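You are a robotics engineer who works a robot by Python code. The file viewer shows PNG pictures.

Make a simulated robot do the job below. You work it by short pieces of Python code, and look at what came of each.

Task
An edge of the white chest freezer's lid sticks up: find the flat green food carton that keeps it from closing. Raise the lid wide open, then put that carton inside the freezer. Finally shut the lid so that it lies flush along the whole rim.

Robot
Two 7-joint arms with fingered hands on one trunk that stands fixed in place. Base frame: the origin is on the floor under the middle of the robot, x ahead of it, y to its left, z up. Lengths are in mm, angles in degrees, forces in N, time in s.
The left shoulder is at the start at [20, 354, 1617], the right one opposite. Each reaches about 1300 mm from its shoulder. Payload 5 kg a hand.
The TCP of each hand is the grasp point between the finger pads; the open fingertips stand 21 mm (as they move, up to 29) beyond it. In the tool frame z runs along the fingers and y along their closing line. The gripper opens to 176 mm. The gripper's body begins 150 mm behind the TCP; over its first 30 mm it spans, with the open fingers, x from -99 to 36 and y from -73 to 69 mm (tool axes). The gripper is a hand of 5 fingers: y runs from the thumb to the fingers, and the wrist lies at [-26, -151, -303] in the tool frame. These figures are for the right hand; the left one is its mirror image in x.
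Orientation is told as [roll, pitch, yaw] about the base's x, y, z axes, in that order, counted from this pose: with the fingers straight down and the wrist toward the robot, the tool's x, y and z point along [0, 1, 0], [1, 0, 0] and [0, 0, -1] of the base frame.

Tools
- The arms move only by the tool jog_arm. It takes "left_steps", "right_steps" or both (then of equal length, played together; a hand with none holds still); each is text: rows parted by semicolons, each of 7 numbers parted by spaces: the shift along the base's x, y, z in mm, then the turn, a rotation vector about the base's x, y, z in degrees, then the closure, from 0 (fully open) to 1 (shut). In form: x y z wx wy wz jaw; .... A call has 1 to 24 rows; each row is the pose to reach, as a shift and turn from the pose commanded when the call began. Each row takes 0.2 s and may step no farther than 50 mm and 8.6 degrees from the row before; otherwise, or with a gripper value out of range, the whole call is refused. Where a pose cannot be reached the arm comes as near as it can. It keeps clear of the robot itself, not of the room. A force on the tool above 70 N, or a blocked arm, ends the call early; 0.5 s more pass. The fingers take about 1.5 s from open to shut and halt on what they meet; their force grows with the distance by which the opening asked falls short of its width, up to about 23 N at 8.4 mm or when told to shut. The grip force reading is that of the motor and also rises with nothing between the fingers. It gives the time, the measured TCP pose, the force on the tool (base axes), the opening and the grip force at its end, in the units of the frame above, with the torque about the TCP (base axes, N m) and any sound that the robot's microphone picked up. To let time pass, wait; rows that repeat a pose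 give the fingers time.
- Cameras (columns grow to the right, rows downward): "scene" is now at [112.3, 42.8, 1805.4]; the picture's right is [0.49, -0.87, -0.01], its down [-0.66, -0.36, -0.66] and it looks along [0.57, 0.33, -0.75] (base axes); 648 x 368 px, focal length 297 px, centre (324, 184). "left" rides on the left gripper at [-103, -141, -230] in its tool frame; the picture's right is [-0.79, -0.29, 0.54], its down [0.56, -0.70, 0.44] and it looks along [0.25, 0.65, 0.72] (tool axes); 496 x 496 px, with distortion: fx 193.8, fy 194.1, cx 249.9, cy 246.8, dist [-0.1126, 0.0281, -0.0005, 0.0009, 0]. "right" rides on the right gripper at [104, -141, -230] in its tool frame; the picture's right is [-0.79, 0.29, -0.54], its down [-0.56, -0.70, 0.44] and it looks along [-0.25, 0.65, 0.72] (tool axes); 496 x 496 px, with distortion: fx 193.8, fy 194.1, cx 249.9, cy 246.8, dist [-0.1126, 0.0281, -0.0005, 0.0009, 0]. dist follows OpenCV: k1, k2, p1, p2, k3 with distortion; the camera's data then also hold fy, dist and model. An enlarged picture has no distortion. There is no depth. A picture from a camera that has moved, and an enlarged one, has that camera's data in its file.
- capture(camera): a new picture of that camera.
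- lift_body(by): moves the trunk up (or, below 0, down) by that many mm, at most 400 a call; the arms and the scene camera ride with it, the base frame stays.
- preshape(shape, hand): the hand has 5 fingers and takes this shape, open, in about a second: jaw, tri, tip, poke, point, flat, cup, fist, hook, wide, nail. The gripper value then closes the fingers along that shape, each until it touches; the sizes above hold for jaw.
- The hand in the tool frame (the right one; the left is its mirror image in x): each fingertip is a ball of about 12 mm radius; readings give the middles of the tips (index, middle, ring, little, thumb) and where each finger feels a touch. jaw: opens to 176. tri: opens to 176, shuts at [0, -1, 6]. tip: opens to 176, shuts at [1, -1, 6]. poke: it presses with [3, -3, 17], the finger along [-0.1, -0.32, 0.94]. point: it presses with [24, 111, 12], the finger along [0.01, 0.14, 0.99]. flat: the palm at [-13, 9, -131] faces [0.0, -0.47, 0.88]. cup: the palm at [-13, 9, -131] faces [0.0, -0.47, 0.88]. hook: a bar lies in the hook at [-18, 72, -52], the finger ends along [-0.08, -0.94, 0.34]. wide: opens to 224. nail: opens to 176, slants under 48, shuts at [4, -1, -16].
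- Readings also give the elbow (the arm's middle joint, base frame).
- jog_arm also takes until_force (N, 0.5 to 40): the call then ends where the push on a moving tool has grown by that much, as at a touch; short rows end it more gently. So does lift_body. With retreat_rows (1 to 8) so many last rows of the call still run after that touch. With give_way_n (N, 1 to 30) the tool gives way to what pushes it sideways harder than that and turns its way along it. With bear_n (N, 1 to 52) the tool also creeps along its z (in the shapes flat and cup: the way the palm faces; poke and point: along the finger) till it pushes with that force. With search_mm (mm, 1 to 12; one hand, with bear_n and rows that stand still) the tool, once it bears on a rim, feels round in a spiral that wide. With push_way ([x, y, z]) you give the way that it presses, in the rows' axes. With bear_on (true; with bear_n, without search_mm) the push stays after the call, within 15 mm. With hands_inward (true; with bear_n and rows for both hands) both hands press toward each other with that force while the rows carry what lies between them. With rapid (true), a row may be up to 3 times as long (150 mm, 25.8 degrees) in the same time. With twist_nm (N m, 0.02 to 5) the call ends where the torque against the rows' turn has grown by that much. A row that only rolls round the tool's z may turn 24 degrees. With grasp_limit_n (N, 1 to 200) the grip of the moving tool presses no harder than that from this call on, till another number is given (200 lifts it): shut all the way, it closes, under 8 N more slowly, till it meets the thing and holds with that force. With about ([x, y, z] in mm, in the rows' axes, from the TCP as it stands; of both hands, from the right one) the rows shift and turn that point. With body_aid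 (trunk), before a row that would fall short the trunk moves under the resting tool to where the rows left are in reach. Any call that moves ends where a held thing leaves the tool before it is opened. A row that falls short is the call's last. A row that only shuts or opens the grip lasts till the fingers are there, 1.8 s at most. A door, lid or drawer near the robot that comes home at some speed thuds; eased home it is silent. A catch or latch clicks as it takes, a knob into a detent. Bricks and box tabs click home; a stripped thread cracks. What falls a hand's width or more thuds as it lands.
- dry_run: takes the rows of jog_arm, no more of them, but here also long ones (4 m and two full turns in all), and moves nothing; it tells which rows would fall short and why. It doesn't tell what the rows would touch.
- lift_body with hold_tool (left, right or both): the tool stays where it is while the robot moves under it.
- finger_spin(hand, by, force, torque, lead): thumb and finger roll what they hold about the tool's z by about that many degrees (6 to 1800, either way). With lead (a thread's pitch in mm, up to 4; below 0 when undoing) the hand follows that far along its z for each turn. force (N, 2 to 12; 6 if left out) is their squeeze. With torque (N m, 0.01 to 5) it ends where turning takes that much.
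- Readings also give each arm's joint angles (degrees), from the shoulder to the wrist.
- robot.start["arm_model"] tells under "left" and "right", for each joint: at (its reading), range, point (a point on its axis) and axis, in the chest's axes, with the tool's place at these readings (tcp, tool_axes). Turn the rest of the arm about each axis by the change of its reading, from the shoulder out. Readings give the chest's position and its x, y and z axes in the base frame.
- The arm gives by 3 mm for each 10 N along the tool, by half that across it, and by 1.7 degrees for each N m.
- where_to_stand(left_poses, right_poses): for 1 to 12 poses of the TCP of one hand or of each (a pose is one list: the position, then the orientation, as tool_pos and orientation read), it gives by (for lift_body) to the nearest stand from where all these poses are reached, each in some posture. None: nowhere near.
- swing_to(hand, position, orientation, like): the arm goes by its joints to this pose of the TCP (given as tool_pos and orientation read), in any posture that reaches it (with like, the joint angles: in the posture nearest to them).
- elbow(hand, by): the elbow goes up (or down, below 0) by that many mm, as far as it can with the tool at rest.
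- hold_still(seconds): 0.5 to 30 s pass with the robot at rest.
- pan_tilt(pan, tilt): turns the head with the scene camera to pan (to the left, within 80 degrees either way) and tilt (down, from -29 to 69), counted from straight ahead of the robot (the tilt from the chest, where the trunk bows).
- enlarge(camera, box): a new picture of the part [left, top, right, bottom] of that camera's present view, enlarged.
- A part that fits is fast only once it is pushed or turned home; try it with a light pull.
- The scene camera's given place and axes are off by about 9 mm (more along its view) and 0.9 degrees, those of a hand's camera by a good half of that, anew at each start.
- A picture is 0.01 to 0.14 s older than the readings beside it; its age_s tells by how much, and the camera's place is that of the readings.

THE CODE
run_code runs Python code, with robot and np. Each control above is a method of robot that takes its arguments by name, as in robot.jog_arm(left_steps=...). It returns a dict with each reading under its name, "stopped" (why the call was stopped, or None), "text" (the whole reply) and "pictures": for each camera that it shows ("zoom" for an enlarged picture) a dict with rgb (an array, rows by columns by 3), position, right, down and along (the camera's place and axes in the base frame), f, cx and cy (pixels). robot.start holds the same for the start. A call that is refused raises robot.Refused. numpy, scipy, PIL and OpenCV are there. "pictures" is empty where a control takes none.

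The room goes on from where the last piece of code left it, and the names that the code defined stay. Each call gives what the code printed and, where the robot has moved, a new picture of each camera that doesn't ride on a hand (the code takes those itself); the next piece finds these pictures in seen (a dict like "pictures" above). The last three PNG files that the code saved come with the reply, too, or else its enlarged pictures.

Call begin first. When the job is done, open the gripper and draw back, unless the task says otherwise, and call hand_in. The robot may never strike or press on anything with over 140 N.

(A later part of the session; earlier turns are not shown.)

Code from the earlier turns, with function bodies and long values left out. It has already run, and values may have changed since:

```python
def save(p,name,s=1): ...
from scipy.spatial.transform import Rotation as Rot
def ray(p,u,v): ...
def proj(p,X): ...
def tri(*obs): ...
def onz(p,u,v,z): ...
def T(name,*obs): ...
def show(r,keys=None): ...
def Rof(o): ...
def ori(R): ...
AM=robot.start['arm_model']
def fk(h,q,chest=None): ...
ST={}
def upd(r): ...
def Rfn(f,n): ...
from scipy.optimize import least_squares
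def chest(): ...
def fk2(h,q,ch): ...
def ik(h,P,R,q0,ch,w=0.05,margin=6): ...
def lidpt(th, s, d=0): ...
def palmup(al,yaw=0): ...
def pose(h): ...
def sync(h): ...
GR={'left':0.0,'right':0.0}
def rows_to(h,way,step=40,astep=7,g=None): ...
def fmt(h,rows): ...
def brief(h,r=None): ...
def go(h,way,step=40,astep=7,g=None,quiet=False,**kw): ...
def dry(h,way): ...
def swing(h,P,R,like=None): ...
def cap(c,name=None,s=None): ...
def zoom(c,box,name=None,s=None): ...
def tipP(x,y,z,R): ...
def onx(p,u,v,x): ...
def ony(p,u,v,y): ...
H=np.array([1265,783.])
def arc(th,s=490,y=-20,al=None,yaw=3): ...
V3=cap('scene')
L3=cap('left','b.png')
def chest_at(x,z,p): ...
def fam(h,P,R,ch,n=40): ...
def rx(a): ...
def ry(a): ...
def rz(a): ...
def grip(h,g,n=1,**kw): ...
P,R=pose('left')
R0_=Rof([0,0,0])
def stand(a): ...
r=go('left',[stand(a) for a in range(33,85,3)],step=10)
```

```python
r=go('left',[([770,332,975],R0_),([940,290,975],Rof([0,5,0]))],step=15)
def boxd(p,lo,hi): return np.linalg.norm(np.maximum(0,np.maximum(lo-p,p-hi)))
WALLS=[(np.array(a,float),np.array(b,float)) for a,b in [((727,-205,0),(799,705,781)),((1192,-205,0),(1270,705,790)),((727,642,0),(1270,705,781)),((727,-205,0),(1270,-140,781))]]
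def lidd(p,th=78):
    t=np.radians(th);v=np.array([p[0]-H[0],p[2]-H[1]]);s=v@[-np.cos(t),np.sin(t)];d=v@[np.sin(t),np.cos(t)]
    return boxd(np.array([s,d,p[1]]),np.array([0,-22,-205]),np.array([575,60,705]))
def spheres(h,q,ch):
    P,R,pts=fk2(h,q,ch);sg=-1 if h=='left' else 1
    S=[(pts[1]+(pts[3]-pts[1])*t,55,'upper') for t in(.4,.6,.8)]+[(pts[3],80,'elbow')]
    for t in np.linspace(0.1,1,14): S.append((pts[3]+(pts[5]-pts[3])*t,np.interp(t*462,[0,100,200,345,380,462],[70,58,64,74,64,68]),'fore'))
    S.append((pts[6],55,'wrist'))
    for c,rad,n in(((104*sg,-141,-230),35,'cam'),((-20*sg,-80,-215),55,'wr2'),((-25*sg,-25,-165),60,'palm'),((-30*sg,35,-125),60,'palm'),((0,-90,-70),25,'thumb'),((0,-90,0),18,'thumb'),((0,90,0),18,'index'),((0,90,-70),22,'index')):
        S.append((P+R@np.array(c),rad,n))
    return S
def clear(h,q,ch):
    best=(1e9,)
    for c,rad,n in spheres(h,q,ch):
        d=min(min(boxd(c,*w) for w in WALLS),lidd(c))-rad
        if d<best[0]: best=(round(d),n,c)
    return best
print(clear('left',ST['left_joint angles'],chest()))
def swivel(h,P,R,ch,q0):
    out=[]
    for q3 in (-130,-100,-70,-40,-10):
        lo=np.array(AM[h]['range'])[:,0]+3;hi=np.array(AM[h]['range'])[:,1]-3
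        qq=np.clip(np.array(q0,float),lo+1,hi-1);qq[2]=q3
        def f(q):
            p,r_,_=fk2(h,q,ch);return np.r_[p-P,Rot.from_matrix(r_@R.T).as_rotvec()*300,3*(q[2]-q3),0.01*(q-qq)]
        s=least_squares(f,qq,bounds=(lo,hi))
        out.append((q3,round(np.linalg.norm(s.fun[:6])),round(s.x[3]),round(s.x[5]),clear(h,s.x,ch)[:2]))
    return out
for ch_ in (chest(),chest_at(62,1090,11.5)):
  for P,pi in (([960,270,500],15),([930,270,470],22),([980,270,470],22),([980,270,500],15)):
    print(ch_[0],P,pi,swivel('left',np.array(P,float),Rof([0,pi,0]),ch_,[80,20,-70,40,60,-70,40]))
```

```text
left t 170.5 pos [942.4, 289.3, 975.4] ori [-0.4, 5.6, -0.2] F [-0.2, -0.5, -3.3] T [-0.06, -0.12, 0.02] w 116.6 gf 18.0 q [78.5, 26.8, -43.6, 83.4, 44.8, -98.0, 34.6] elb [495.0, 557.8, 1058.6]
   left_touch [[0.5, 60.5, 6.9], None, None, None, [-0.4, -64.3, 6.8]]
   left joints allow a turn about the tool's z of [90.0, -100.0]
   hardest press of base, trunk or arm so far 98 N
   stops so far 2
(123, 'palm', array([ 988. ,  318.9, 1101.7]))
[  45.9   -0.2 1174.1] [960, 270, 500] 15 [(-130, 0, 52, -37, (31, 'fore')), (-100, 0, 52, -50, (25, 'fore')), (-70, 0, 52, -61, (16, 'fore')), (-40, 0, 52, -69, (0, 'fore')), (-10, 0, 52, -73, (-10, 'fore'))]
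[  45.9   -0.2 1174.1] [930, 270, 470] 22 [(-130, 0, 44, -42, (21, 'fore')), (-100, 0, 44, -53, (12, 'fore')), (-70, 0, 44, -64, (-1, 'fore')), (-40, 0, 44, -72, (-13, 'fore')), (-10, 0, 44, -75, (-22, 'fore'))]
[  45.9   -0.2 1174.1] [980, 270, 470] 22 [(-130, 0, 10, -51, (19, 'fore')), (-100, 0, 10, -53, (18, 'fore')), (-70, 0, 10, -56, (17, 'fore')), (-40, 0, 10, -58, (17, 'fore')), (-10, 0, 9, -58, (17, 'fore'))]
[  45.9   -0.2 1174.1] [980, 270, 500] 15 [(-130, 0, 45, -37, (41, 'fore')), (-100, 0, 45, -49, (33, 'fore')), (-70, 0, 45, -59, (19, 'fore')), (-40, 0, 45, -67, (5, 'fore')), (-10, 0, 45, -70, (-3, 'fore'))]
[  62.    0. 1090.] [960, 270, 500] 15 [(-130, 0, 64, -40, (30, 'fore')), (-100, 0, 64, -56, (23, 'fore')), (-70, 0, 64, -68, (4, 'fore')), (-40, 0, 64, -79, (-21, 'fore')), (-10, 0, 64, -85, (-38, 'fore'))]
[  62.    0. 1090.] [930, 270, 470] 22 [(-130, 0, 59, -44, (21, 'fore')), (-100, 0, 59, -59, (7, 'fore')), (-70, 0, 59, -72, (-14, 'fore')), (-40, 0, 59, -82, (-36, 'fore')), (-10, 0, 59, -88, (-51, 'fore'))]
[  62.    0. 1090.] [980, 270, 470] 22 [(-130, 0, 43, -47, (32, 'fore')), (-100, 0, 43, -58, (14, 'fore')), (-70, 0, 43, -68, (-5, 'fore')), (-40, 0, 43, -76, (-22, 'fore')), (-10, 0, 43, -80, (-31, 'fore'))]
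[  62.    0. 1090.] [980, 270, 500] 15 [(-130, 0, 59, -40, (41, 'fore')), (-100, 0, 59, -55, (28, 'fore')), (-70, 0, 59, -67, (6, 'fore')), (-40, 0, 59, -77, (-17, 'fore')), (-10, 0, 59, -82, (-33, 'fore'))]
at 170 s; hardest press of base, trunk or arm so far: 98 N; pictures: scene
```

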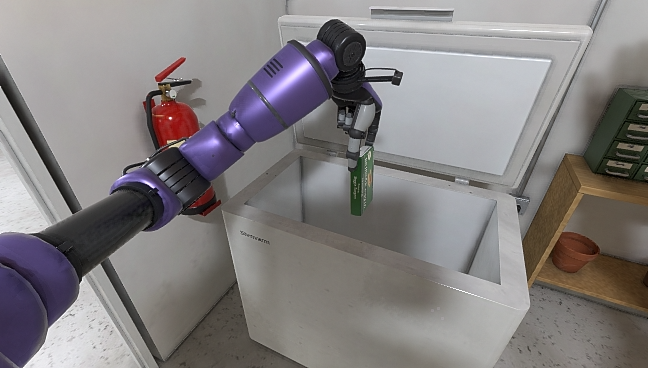

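```python
r=go('left',[([975,265,880],Rof([0,12,0]))],step=20,until_force=8)
r=upd(robot.elbow(hand='left',by=200));brief('left');print(clear('left',ST['left_joint angles'],chest()))
r=go('left',[([985,255,720],Rof([0,17,0]))],step=20)
print(clear('left',ST['left_joint angles'],chest()))
L7=cap('left','a.png')
```

```text
left t 175.9 pos [975.3, 263.1, 879.6] ori [0.0, 12.0, -0.3] F [0.3, 0.0, -2.3] T [0.18, -0.14, -0.01] w 114.8 gf 18.0 q [77.6, 21.1, -47.1, 69.9, 44.1, -93.2, 31.2] elb [507.7, 507.3, 1042.0]
   left_touch [[0.0, 59.8, 6.8], None, None, None, [0.2, -64.2, 5.1]]
   left joints allow a turn about the tool's z of [60.0, -70.0]
   hardest press of base, trunk or arm so far 98 N
   stops so far 2
left t 178.4 pos [975.3, 263.5, 874.4] ori [0.0, 11.9, -0.3] F [0.3, 1.0, -5.5] T [0.02, -0.06, -0.01] w 114.8 gf 17.5 q [108.5, 28.3, -105.4, 70.5, 85.2, -65.3, 44.7] elb [496.6, 559.6, 1253.0]
(100, 'palm', array([1034.6,  293.6,  991.9]))
left t 181.4 pos [986.0, 254.4, 717.6] ori [-0.3, 17.2, -0.5] F [0.4, -0.1, -2.8] T [0.06, -0.12, -0.02] w 115.3 gf 18.3 q [98.0, 22.0, -107.0, 58.1, 86.9, -60.0, 39.3] elb [523.5, 509.4, 1162.9]
   left_touch [[0.1, 59.6, 6.9], None, None, None, [-0.3, -64.8, 6.2]]
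   left joints allow a turn about the tool's z of [50.0, -50.0]
   hardest press of base, trunk or arm so far 98 N
   stops so far 2
(77, 'index', array([1093.4,  251.7,  762.8]))
at 181 s; hardest press of base, trunk or arm so far: 98 N; pictures: scene, a.png
```

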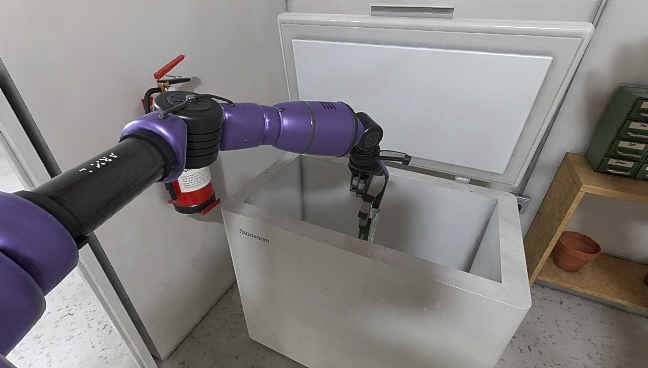

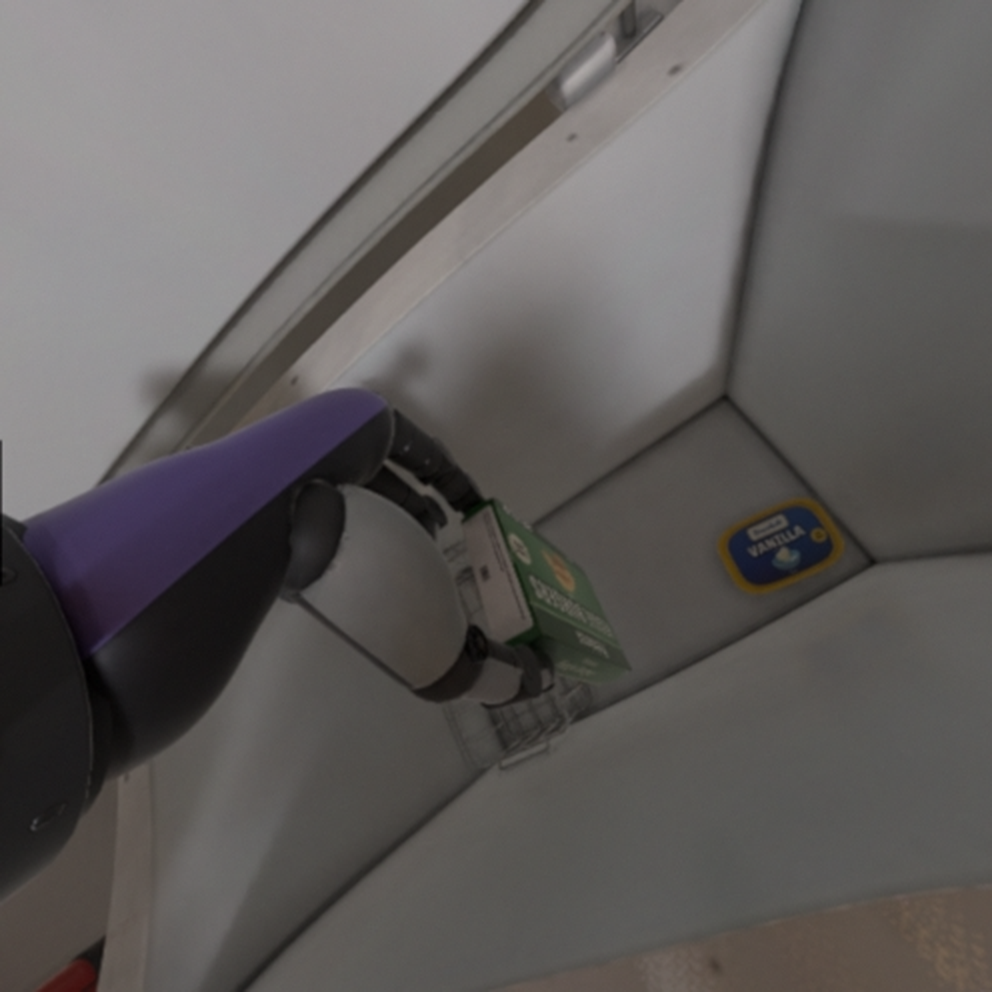

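```python
for zt,pi in((650,18),(590,19),(550,19),(520,19)):
    P,R=np.array([990,255,zt],float),Rof([0,pi,0])
    q,e=ik('left',P,R,np.array(ST['left_joint angles']),chest());c=clear('left',q,chest());print('pred',q,round(e,1),c)
    if c[0]<30 or e>2: break
    r=go('left',[(P,R)],step=15,quiet=True);brief('left');print('now',clear('left',ST['left_joint angles'],chest()))
    if r['stopped'] or 'leant' in r['text']: print(r['text']);break
L8=cap('left','a.png')
zoom('scene',[250,100,430,260],'b.png')
```

```text
pred [  92.9   19.  -107.3   51.3   87.4  -57.6   36.4] 0.0 (70, 'palm', array([1061.9,  285. ,  758.1]))
left t 183.7 pos [991.2, 255.7, 648.2] ori [-0.1, 18.1, -0.2] F [0.3, 0.2, -2.8] T [0.01, -0.1, 0.0] w 115.5 gf 17.9 q [91.9, 18.9, -106.2, 50.8, 86.1, -57.0, 36.2] elb [532.3, 481.8, 1123.7]
now (68, 'palm', array([1063.9,  285. ,  759.4]))
pred [  87.4   15.5 -105.9   43.4   87.3  -55.5   32.5] 0.0 (68, 'palm', array([1063.8,  285. ,  696.8]))
left t 185.0 pos [990.2, 253.8, 588.7] ori [-0.6, 19.4, -0.3] F [0.2, 0.1, -3.0] T [0.06, -0.18, 0.03] w 116.5 gf 18.3 q [86.7, 15.7, -104.2, 43.2, 86.2, -55.5, 32.0] elb [533.0, 457.4, 1076.5]
now (67, 'palm', array([1065.5,  284.3,  695.7]))
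pred [  84.    13.6 -104.3   38.9   86.2  -53.8   30.4] 0.0 (68, 'palm', array([1063.8,  285. ,  656.8]))
left t 186.1 pos [990.4, 253.1, 549.0] ori [-0.5, 19.4, -0.3] F [0.5, -0.2, -3.2] T [0.01, -0.09, 0.03] w 116.5 gf 18.0 q [84.5, 13.7, -105.5, 39.0, 87.6, -52.9, 30.1] elb [527.3, 438.4, 1057.0]
now (68, 'palm', array([1064.4,  284.3,  657. ]))
pred [  82.1   11.4 -105.2   34.1   88.1  -51.9   27.7] 0.0 (64, 'fore', array([815.8, 318.9, 916.8]))
left t 187.0 pos [991.1, 255.5, 519.4] ori [-0.5, 19.7, -0.3] F [-0.7, -0.7, -3.0] T [0.01, -0.15, 0.01] w 116.5 gf 18.0 q [81.7, 11.3, -104.0, 33.3, 87.8, -51.7, 26.9] elb [525.3, 416.8, 1031.3]
now (63, 'fore', array([816.6, 320.7, 916.1]))
at 187 s; hardest press of base, trunk or arm so far: 98 N; pictures: scene, a.png, b.png
```

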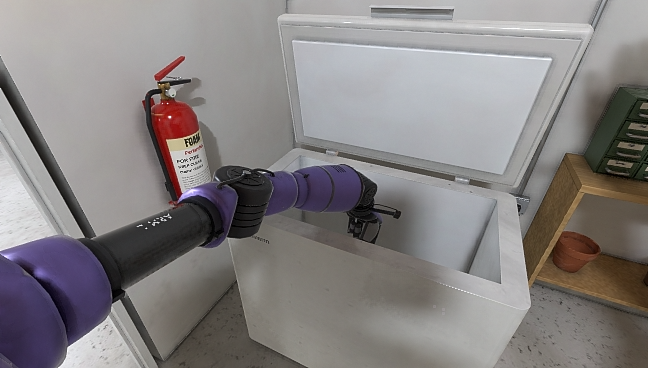

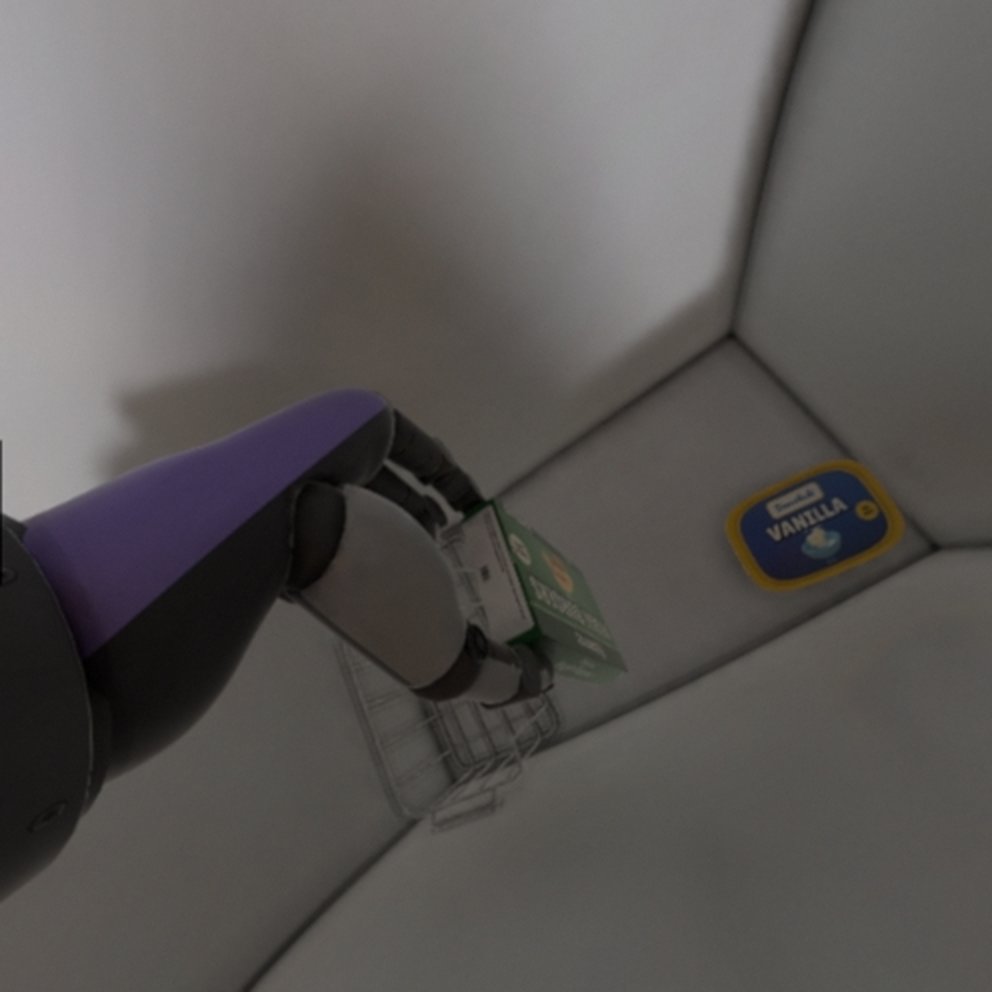

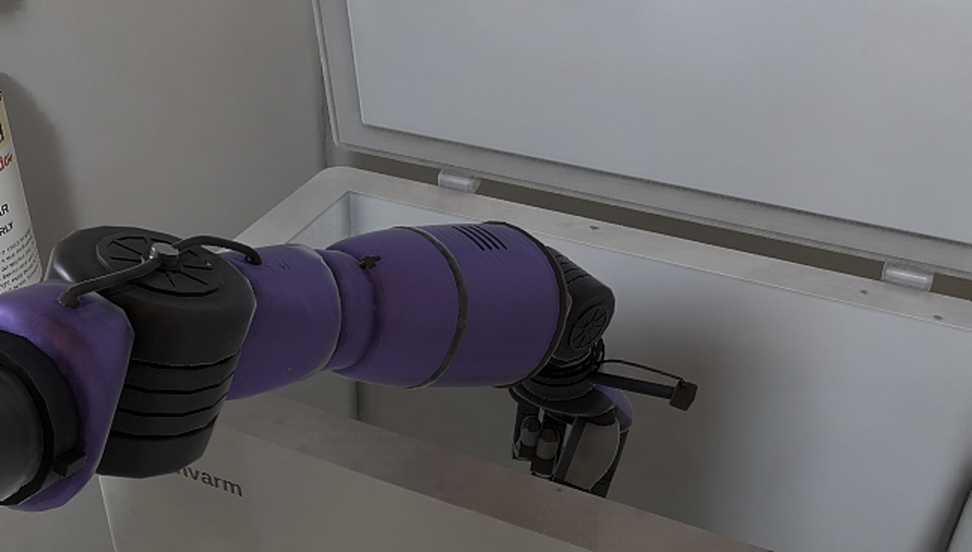

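```python
r=upd(robot.elbow(hand='left',by=30));brief('left')
for zt,pi in((500,19),(485,19),(475,19)):
    P,R=np.array([990,255,zt],float),Rof([0,pi,0])
    q,e=ik('left',P,R,np.array(ST['left_joint angles']),chest());c=clear('left',q,chest());print('pred',q,round(e,1),c)
    if c[0]<25 or e>2: break
    r=go('left',[(P,R)],step=8,quiet=True);brief('left');print('now',clear('left',ST['left_joint angles'],chest()))
    if r['stopped'] or 'leant' in r['text']: print(r['text']);break
L9=cap('left','a.png')
```

```text
left t 188.5 pos [991.2, 255.5, 519.3] ori [-0.5, 19.4, -0.3] F [0.4, 1.0, -3.5] T [-0.01, -0.13, -0.01] w 116.5 gf 18.5 q [88.2, 8.2, -130.3, 33.8, 113.6, -43.8, 25.4] elb [538.0, 399.6, 1075.2]
pred [  85.9    6.7 -129.8   30.1  114.1  -44.4   23.7] 0.0 (53, 'fore', array([845.7, 302.6, 893.1]))
left t 189.7 pos [989.4, 254.1, 498.2] ori [-0.4, 19.4, -0.3] F [0.2, -1.1, -2.6] T [0.11, -0.1, -0.04] w 116.5 gf 18.2 q [85.0, 7.7, -125.3, 30.5, 109.3, -44.8, 24.4] elb [533.7, 390.3, 1049.1]
now (51, 'fore', array([844.1, 305. , 890.8]))
pred [  83.     6.1 -124.6   26.3  110.   -45.5   22. ] 0.0 (37, 'fore', array([816.3, 307.4, 890.3]))
left t 190.7 pos [987.6, 254.7, 482.6] ori [-0.5, 20.0, -0.4] F [-0.7, 0.9, -2.5] T [0.06, -0.09, 0.01] w 116.6 gf 17.8 q [82.5, 5.8, -123.5, 25.3, 110.0, -45.8, 20.9] elb [531.6, 372.5, 1027.7]
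now (36, 'fore', array([816.9, 306.5, 888.4]))
pred [  81.5    5.1 -123.5   23.4  110.   -45.7   20.3] 0.0 (27, 'fore', array([815.5, 304.9, 879.7]))
left t 191.5 pos [989.9, 254.5, 482.7] ori [-0.5, 20.0, -0.4] F [0.7, -0.3, -2.8] T [0.06, -0.1, -0.03] w 116.6 gf 18.3 q [81.9, 5.1, -122.9, 23.3, 110.5, -46.4, 19.6] elb [525.0, 367.6, 1023.2]
now (34, 'fore', array([818.2, 305.3, 886.7]))
at 191 s; hardest press of base, trunk or arm so far: 98 N; pictures: scene, a.png
```

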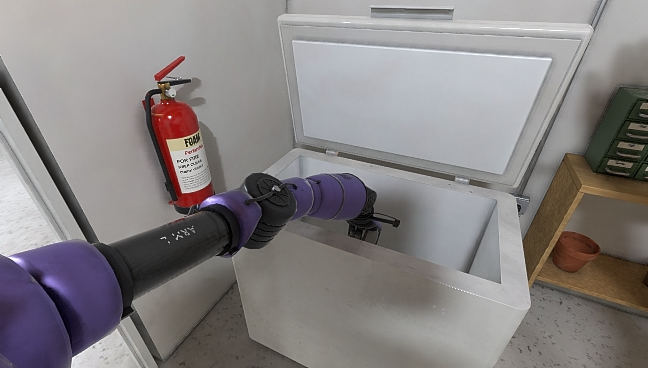

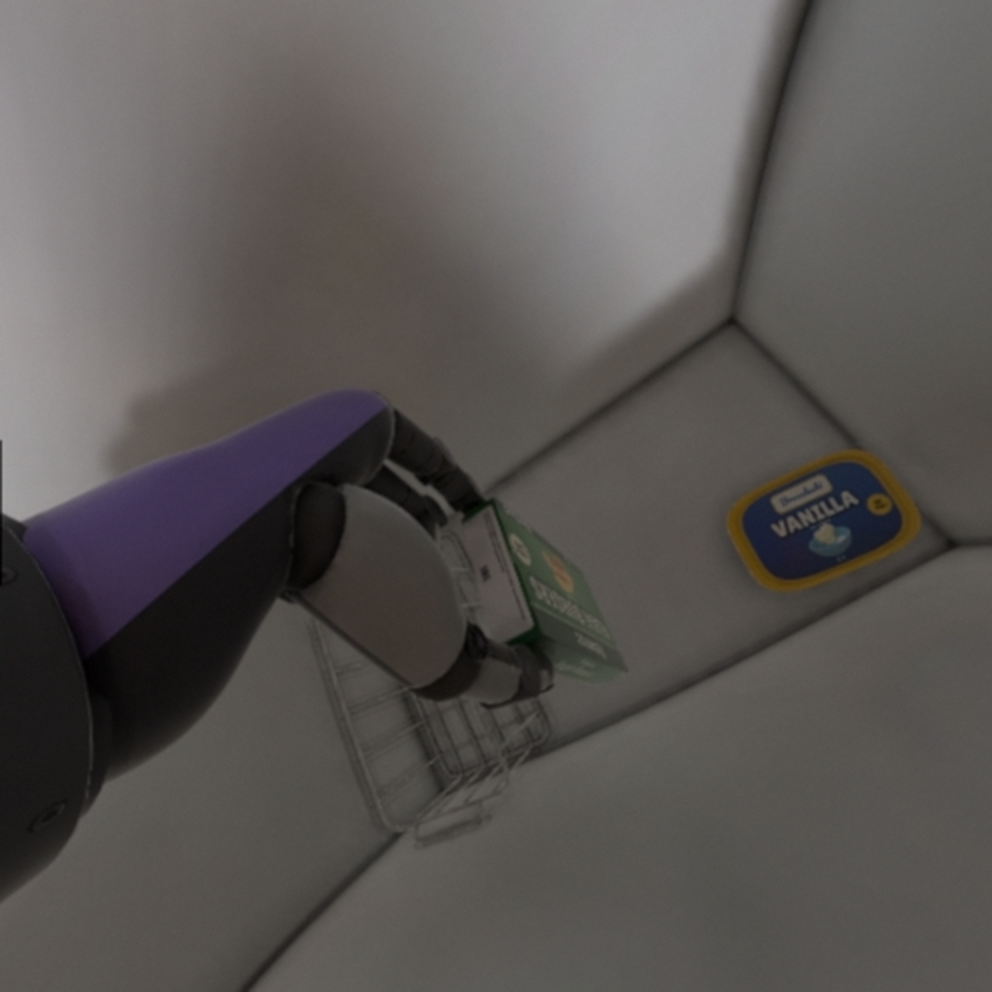

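```python
sync('left')
r=grip('left',0.15,2);brief('left',r)
r=upd(robot.hold_still(seconds=1));brief('left',r)
L10=cap('left','a.png')
```

```text
left t 193.2 pos [989.6, 254.5, 483.2] ori [-0.4, 20.1, -0.4] F [0.8, 0.2, -0.6] T [0.01, 0.03, 0.03] w 153.2 gf 0.0 q [81.9, 5.0, -122.9, 23.1, 110.5, -46.5, 19.5] elb [528.7, 369.0, 1022.2]
   left_mean force [0.17, 0.05, -1.24]
   right_mean force [0.24, -0.14, 0.07]
   left joints allow a turn about the tool's z of [0.0, -10.0]
   heard thud
   hardest press of base, trunk or arm so far 98 N
   stops so far 2
left t 194.3 pos [989.6, 254.5, 483.2] ori [-0.4, 20.1, -0.4] F [0.8, 0.2, 0.0] T [-0.03, 0.01, -0.02] w 153.2 gf 0.0 q [81.9, 5.0, -122.9, 23.1, 110.5, -46.5, 19.5] elb [528.7, 369.0, 1022.2]
   left_mean force [-0.31, 0.18, 0.07]
   right_mean force [0.2, 0.01, 0.21]
   hardest press of base, trunk or arm so far 98 N
   stops so far 2
at 195 s; hardest press of base, trunk or arm so far: 98 N; pictures: scene, a.png
```

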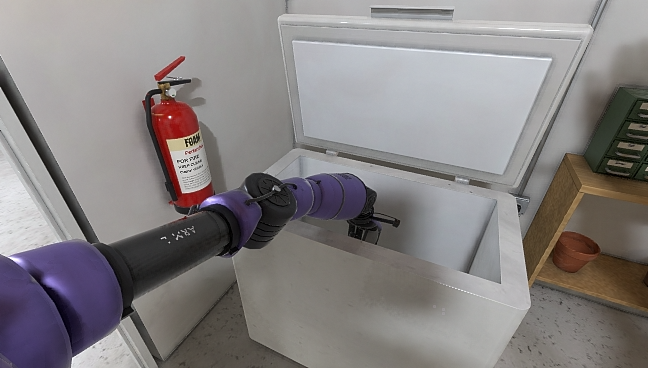

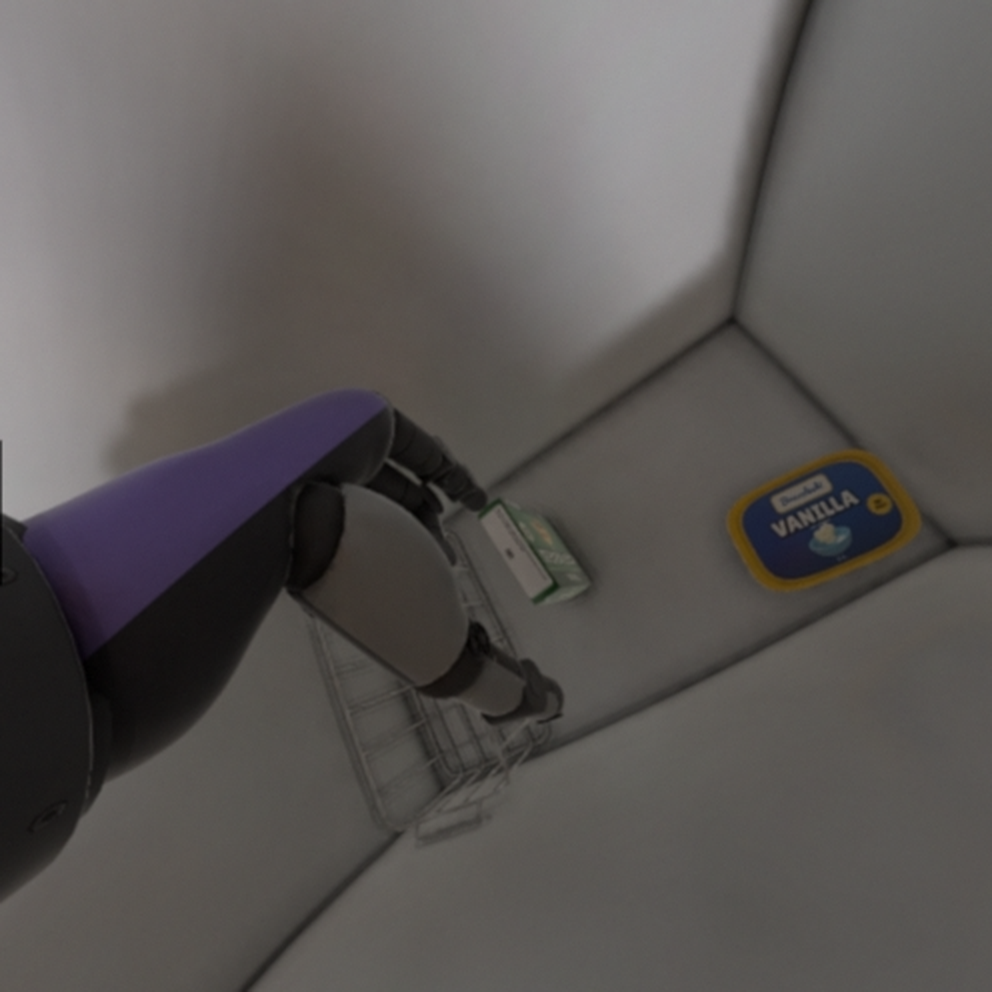

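```python
for zt,pi in((520,19),(600,19),(720,17),(880,12)):
    r=go('left',[([985,255,zt],Rof([0,pi,0]))],step=20,quiet=True);print(ST['left_tool_pos'],ST['left_elbow'],clear('left',ST['left_joint angles'],chest()))
    if r['stopped'] or 'leant' in r['text']: print(r['text']);break
    if zt==720: Zr=zoom('left',[220,200,420,400],'a.png')
L11=cap('left','b.png')
```

```text
[985.4, 255.4, 521.6] [536.0, 423.7, 1078.4] (68, 'fore', array([861.2, 300.5, 898.6]))
[984.6, 254.0, 600.6] [538.5, 459.7, 1131.2] (75, 'palm', array([1057.1,  285.2,  711.4]))
[985.4, 254.4, 718.6] [528.4, 497.5, 1214.5] (77, 'index', array([1093. ,  256. ,  766.3]))
[985.8, 254.8, 882.0] [497.4, 526.2, 1305.5] (89, 'palm', array([1043.9,  284.6, 1002.8]))
at 202 s; hardest press of base, trunk or arm so far: 98 N; pictures: scene, a.png, b.png
```

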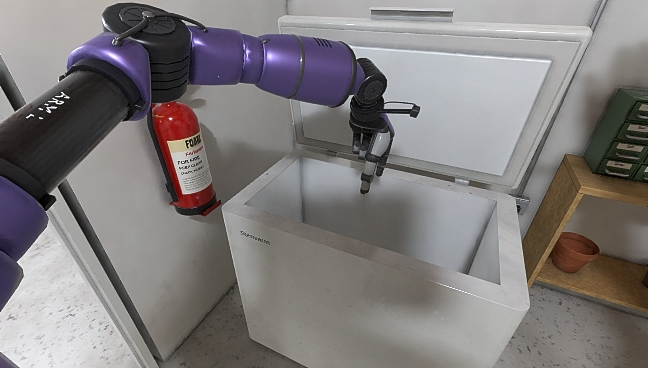

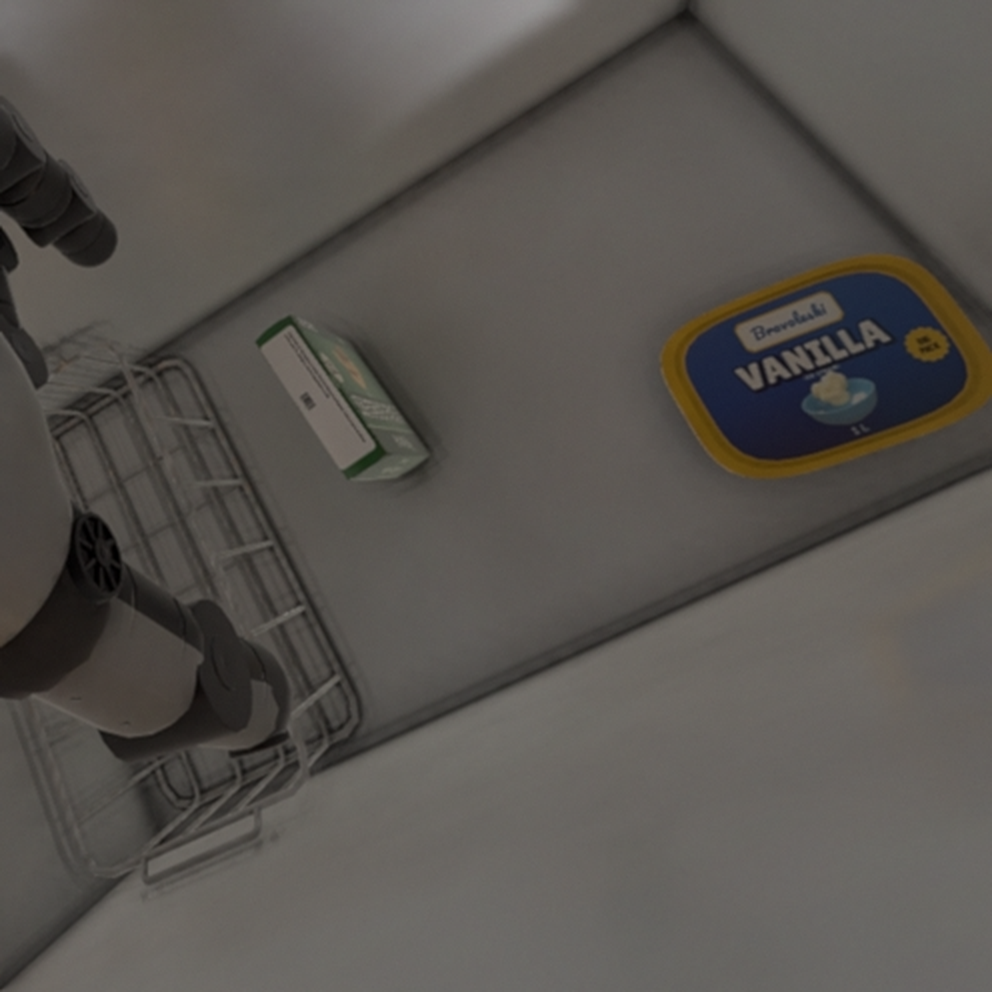

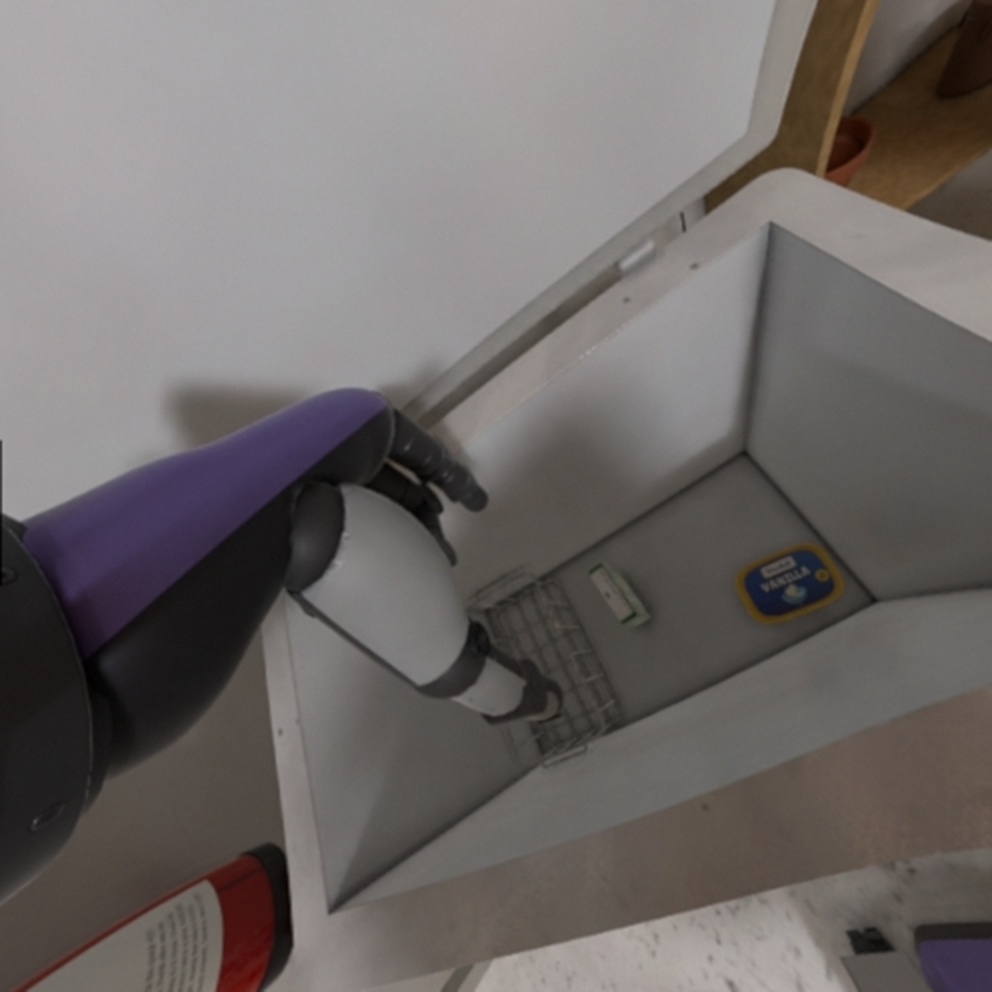

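```python
r=go('left',[([900,330,980],Rof([0,0,0])),([820,420,1100],Rof([0,-20,0]))],step=25)
r=upd(robot.preshape(shape='jaw',hand='left'));GR['left']=0.0
r=upd(robot.lift_body(by=300));print(r['stopped'],r['chest position']);brief('left');brief('right')
sync('left');sync('right')
robot.pan_tilt(pan=15,tilt=22)
V6=cap('scene','a.png');L12=cap('left','b.png')
```

```text
left t 205.7 pos [819.6, 418.9, 1099.3] ori [0.3, -21.0, 0.3] F [0.3, 0.9, -0.6] T [0.0, 0.03, 0.01] w 153.2 gf 0.0 q [139.9, 63.7, -120.6, 121.2, 57.0, -58.2, 69.3] elb [240.8, 790.0, 1331.3]
   left joints allow a turn about the tool's z of [210.0, -120.0]
   hardest press of base, trunk or arm so far 98 N
   stops so far 2
None [21.1, 0.1, 1476.0]
left t 211.3 pos [820.7, 420.1, 1399.7] ori [0.1, -21.1, 0.4] F [-0.7, -0.4, -0.7] T [-0.02, -0.09, 0.02] w 166.6 gf 0.0 q [86.4, 63.1, -65.0, 118.3, 50.9, -74.5, 54.8] elb [275.7, 784.9, 1477.4]
right t 211.3 pos [1099.8, -431.7, 1639.9] ori [0.0, -55.3, -0.1] F [0.8, -0.6, -2.3] T [0.04, -0.12, 0.02] w 0.1 gf 0.0 q [87.6, 44.2, -58.7, 84.5, -157.2, 44.8, -129.4] elb [402.2, -679.1, 1478.5]
at 215 s; hardest press of base, trunk or arm so far: 98 N; pictures: scene, a.png, b.png
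```

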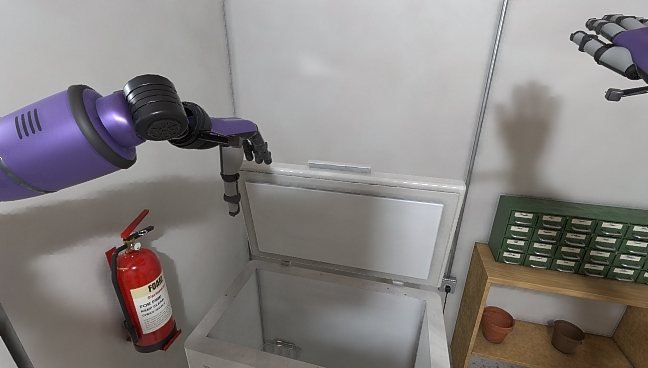

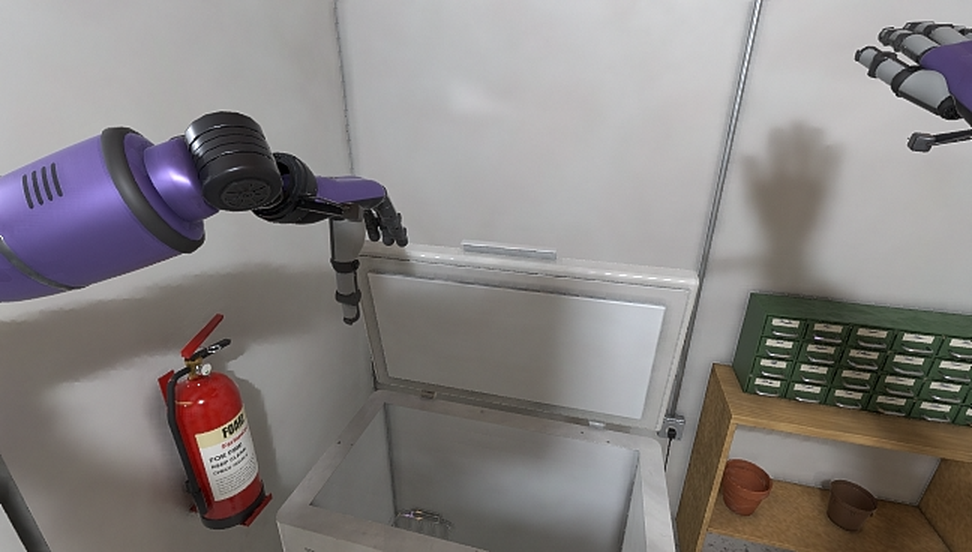

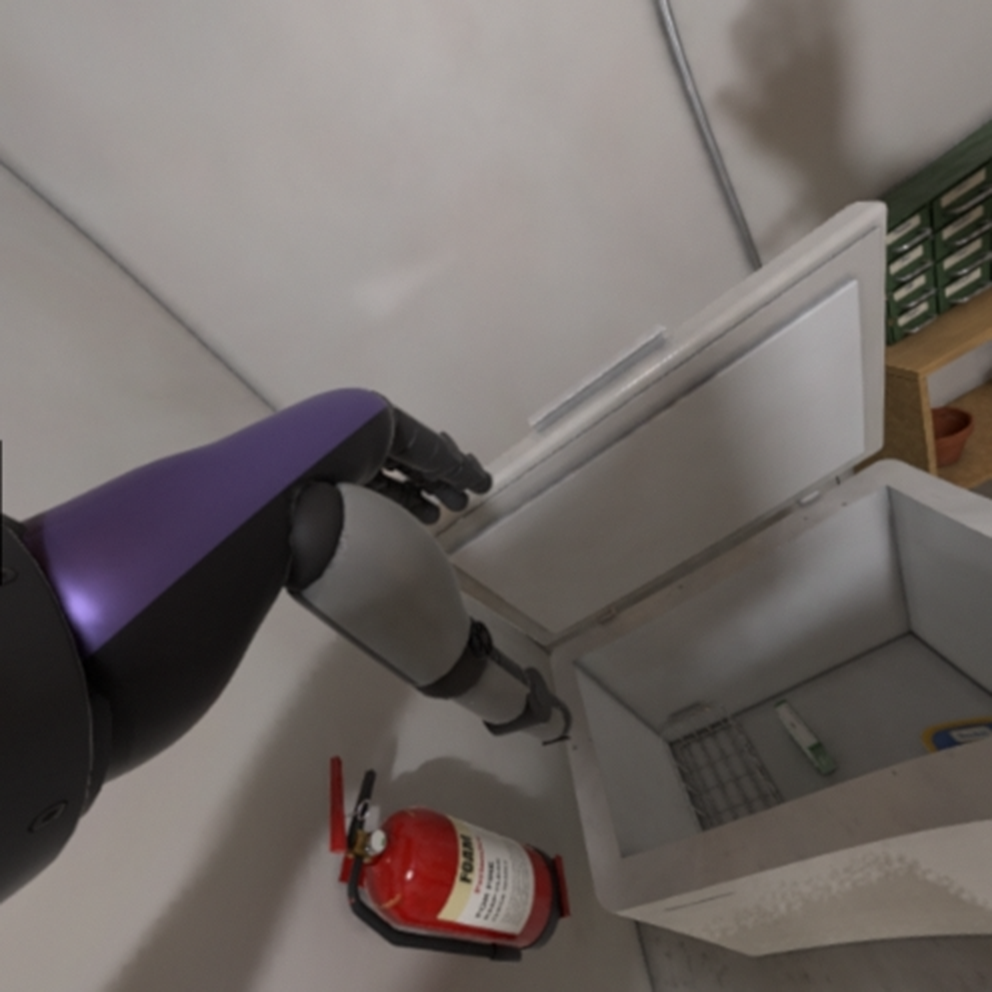

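```python
def sd(X,th=78):
    t=np.radians(th);v=np.array([X[0]-H[0],X[2]-H[1]]);return np.array([v@[-np.cos(t),np.sin(t)],v@[np.sin(t),np.cos(t)]])
print(sd(T('lip L',(L12,530/2,422/2),(L3,443/2,141/2),(V3,308,31))))
print(sd(T('lip R',(L12,665/2,331/2),(L3,578/2,11/2),(V3,380,37))))
print(sd(T('liner R top',(L12,856/2,281/2),(V3,459,79),(V6,443,205))))
print(sd(T('liner L top',(L3,372/2,314/2),(V3,237,58),(V6,245,183))))
print(sd(T('liner R bot',(L12,864/2,452/2),(V3,431,166),(V6,428,279),(L3,753/2,210/2))))
print(sd(T('hinge R',(L12,810/2,498/2),(V3,400,171),(V6,398,283),(L11,636/2,257/2))))
def lp(th,s,d,y): c=lidpt(th,s,d);return np.array([c[0],y,c[1]])
way=[([1000,450,1430],Rof([0,-22,0])),(lp(78,625,25,450),Rof([0,-22,0]))]
print(way[1][0]);dry('left',way+[(lp(78,475,25,450),Rof([0,-22,0]))])
r=go('left',way,step=25)
L13=cap('left','a.png')
```

```text
lip L [1203.2  371.9 1342. ] [3.1, 2.3, 2.9]
[559.6  55.8]
lip R [1196.6  125.9 1337.8] [4.7, 5.4, 3.4]
[556.9  48.5]
liner R top [1174.3 -141.7 1228.4] [2.0, 4.1, 5.1]
[454.5   3.9]
liner L top [1143.7  630.1 1244.4] [3.5, 5.7, 2.9]
[476.5 -22.8]
liner R bot [1231.2 -138.5  849.7] [3.3, 3.3, 5.3, 8.2]
[ 72.3 -19.2]
hinge R [1266.8  -21.   772.4] [1.4, 1.5, 6.2, 3.9]
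[-10.7  -0.4]
[1159.5  450.  1399.5]
every row is in reach
left fingertips at the last pose, as now bent (base frame): [[1285.0, 438.0, 1285.0], [1286.0, 468.0, 1285.0], [1284.0, 497.0, 1291.0], [1269.0, 524.0, 1320.0], [1096.0, 449.0, 1212.0]]
left t 220.7 pos [1158.0, 448.7, 1398.2] ori [-0.1, -21.1, -0.1] F [-2.1, -1.3, 0.7] T [0.22, -0.29, 0.27] w 166.6 gf 0.0 q [90.3, 32.3, -65.7, 54.9, 54.5, -54.2, 23.2] elb [460.6, 592.3, 1495.2]
   left joints allow a turn about the tool's z of [30.0, -60.0]
   hardest press of base, trunk or arm so far 98 N
   stops so far 2
at 222 s; hardest press of base, trunk or arm so far: 98 N; pictures: scene, a.png
```

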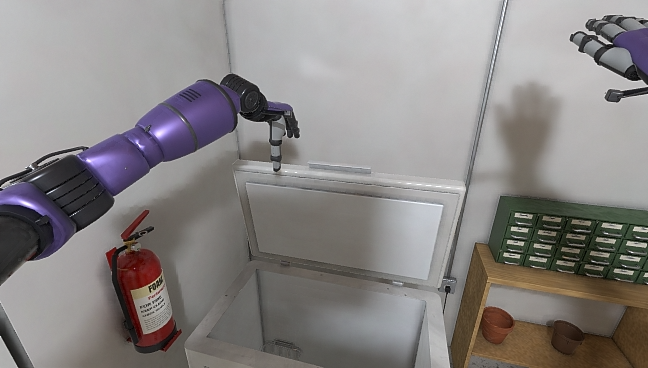

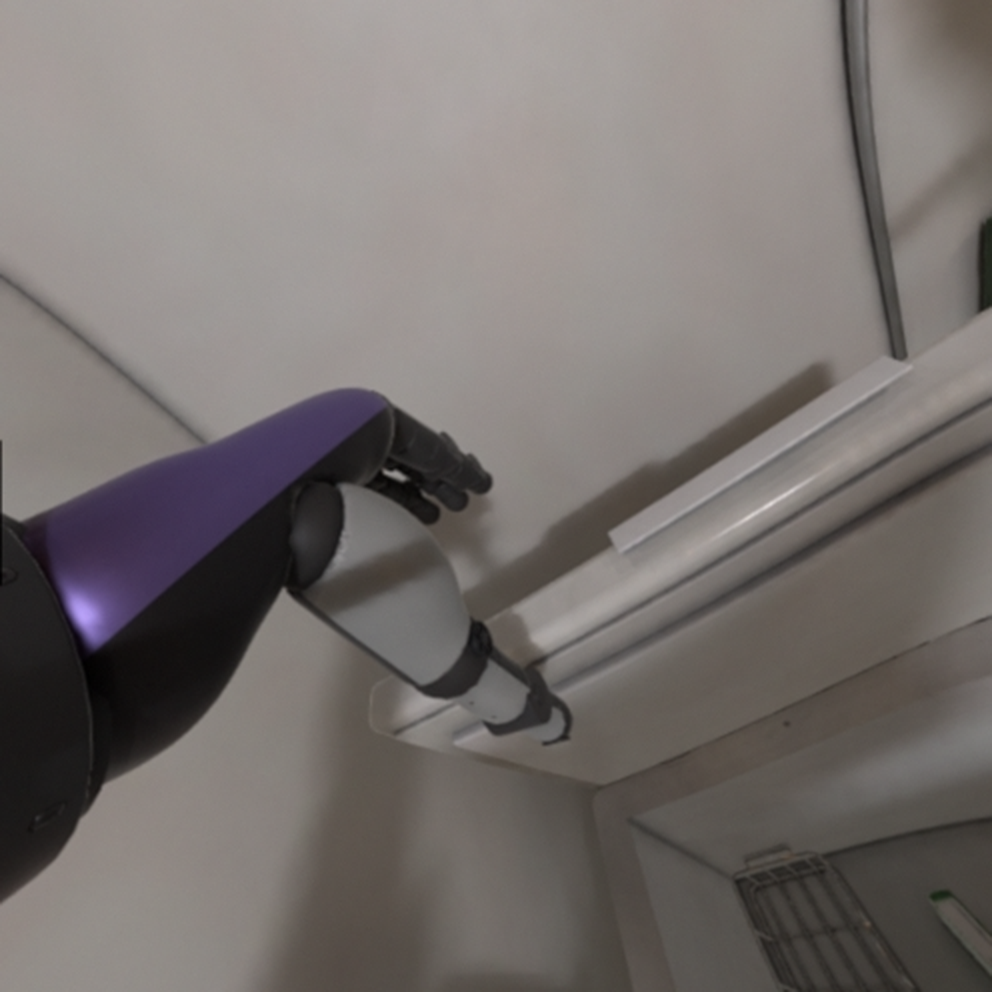

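```python
print(sd(T('lip L low',(L13,620/2,553/2),(L12,533/2,427/2),(L3,443/2,143/2))))
print(sd(T('lip L top',(L13,609/2,533/2),(L12,529/2,417/2))))
print(sd(T('liner L top',(L13,454/2,741/2),(L3,372/2,314/2),(V6,245,183))))
print('top edge',sd(ony(L13,560/2,581/2,450)),ony(L13,560/2,581/2,450))
for s_ in (525,535,545):
    for d_ in (0,60,70): print(s_,d_,proj(L13,lp(78,s_,d_,450))*2)
```

```text
lip L low [1174.4  374.1 1344.9] [0.4, 1.4, 1.8]
[568.5  28.2]
lip L top [1189.1  371.3 1355.6] [1.3, 1.3]
[575.9  44.8]
liner L top [1164.7  640.1 1235. ] [2.7, 4.5, 5.1]
[463.   -4.2]
top edge [498.6  86.8] [1246.2  450.  1288.7]
525 0 [575.4 646.8]
525 60 [555.1 591.2]
525 70 [552.1 583. ]
535 0 [570.  643.2]
535 60 [549.9 586.9]
535 70 [547.  578.7]
545 0 [564.3 639.4]
545 60 [544.5 582.5]
545 70 [541.6 574.3]
at 222 s; hardest press of base, trunk or arm so far: 98 N; pictures: none, as the robot has not moved
```

```python
r=go('left',[(lp(78,478,25,450),Rof([0,-22,0]))],step=12,until_force=6)
if not r['stopped']:
    r=grip('left',0.35,grasp_limit_n=8);brief('left',r)
P,R=pose('left');print([sd(P+R@np.array(t)) for t in ST['left_fingertips']])
L14=cap('left','a.png')
```

```text
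left t 229.9 pos [1188.5, 450.5, 1257.4] ori [0.0, -21.9, -0.1] F [0.1, -0.6, -0.6] T [0.02, -0.04, 0.08] w 166.6 gf 0.1 q [81.9, 30.5, -67.8, 50.3, 50.9, -42.3, 25.3] elb [466.5, 577.8, 1435.0]
   left joints allow a turn about the tool's z of [10.0, -60.0]
   hardest press of base, trunk or arm so far 98 N
   stops so far 2
left t 232.7 pos [1189.6, 450.1, 1257.5] ori [0.0, -21.9, -0.2] F [-0.3, 0.9, 0.7] T [-0.03, 0.03, -0.02] w 114.6 gf 0.0 q [81.9, 30.2, -67.8, 49.8, 51.1, -42.2, 24.9] elb [467.2, 576.0, 1437.1]
   left_mean force [0.21, 0.01, 0.05]
   right_mean force [0.03, 0.11, 0.12]
   left joints allow a turn about the tool's z of [10.0, -60.0]
   hardest press of base, trunk or arm so far 98 N
   stops so far 2
[array([484.7,  93.7]), array([485. ,  95.2]), array([492.5,  94.9]), array([514.1,  94.2]), array([463.1, -44.6])]
at 233 s; hardest press of base, trunk or arm so far: 98 N; pictures: scene, a.png
```

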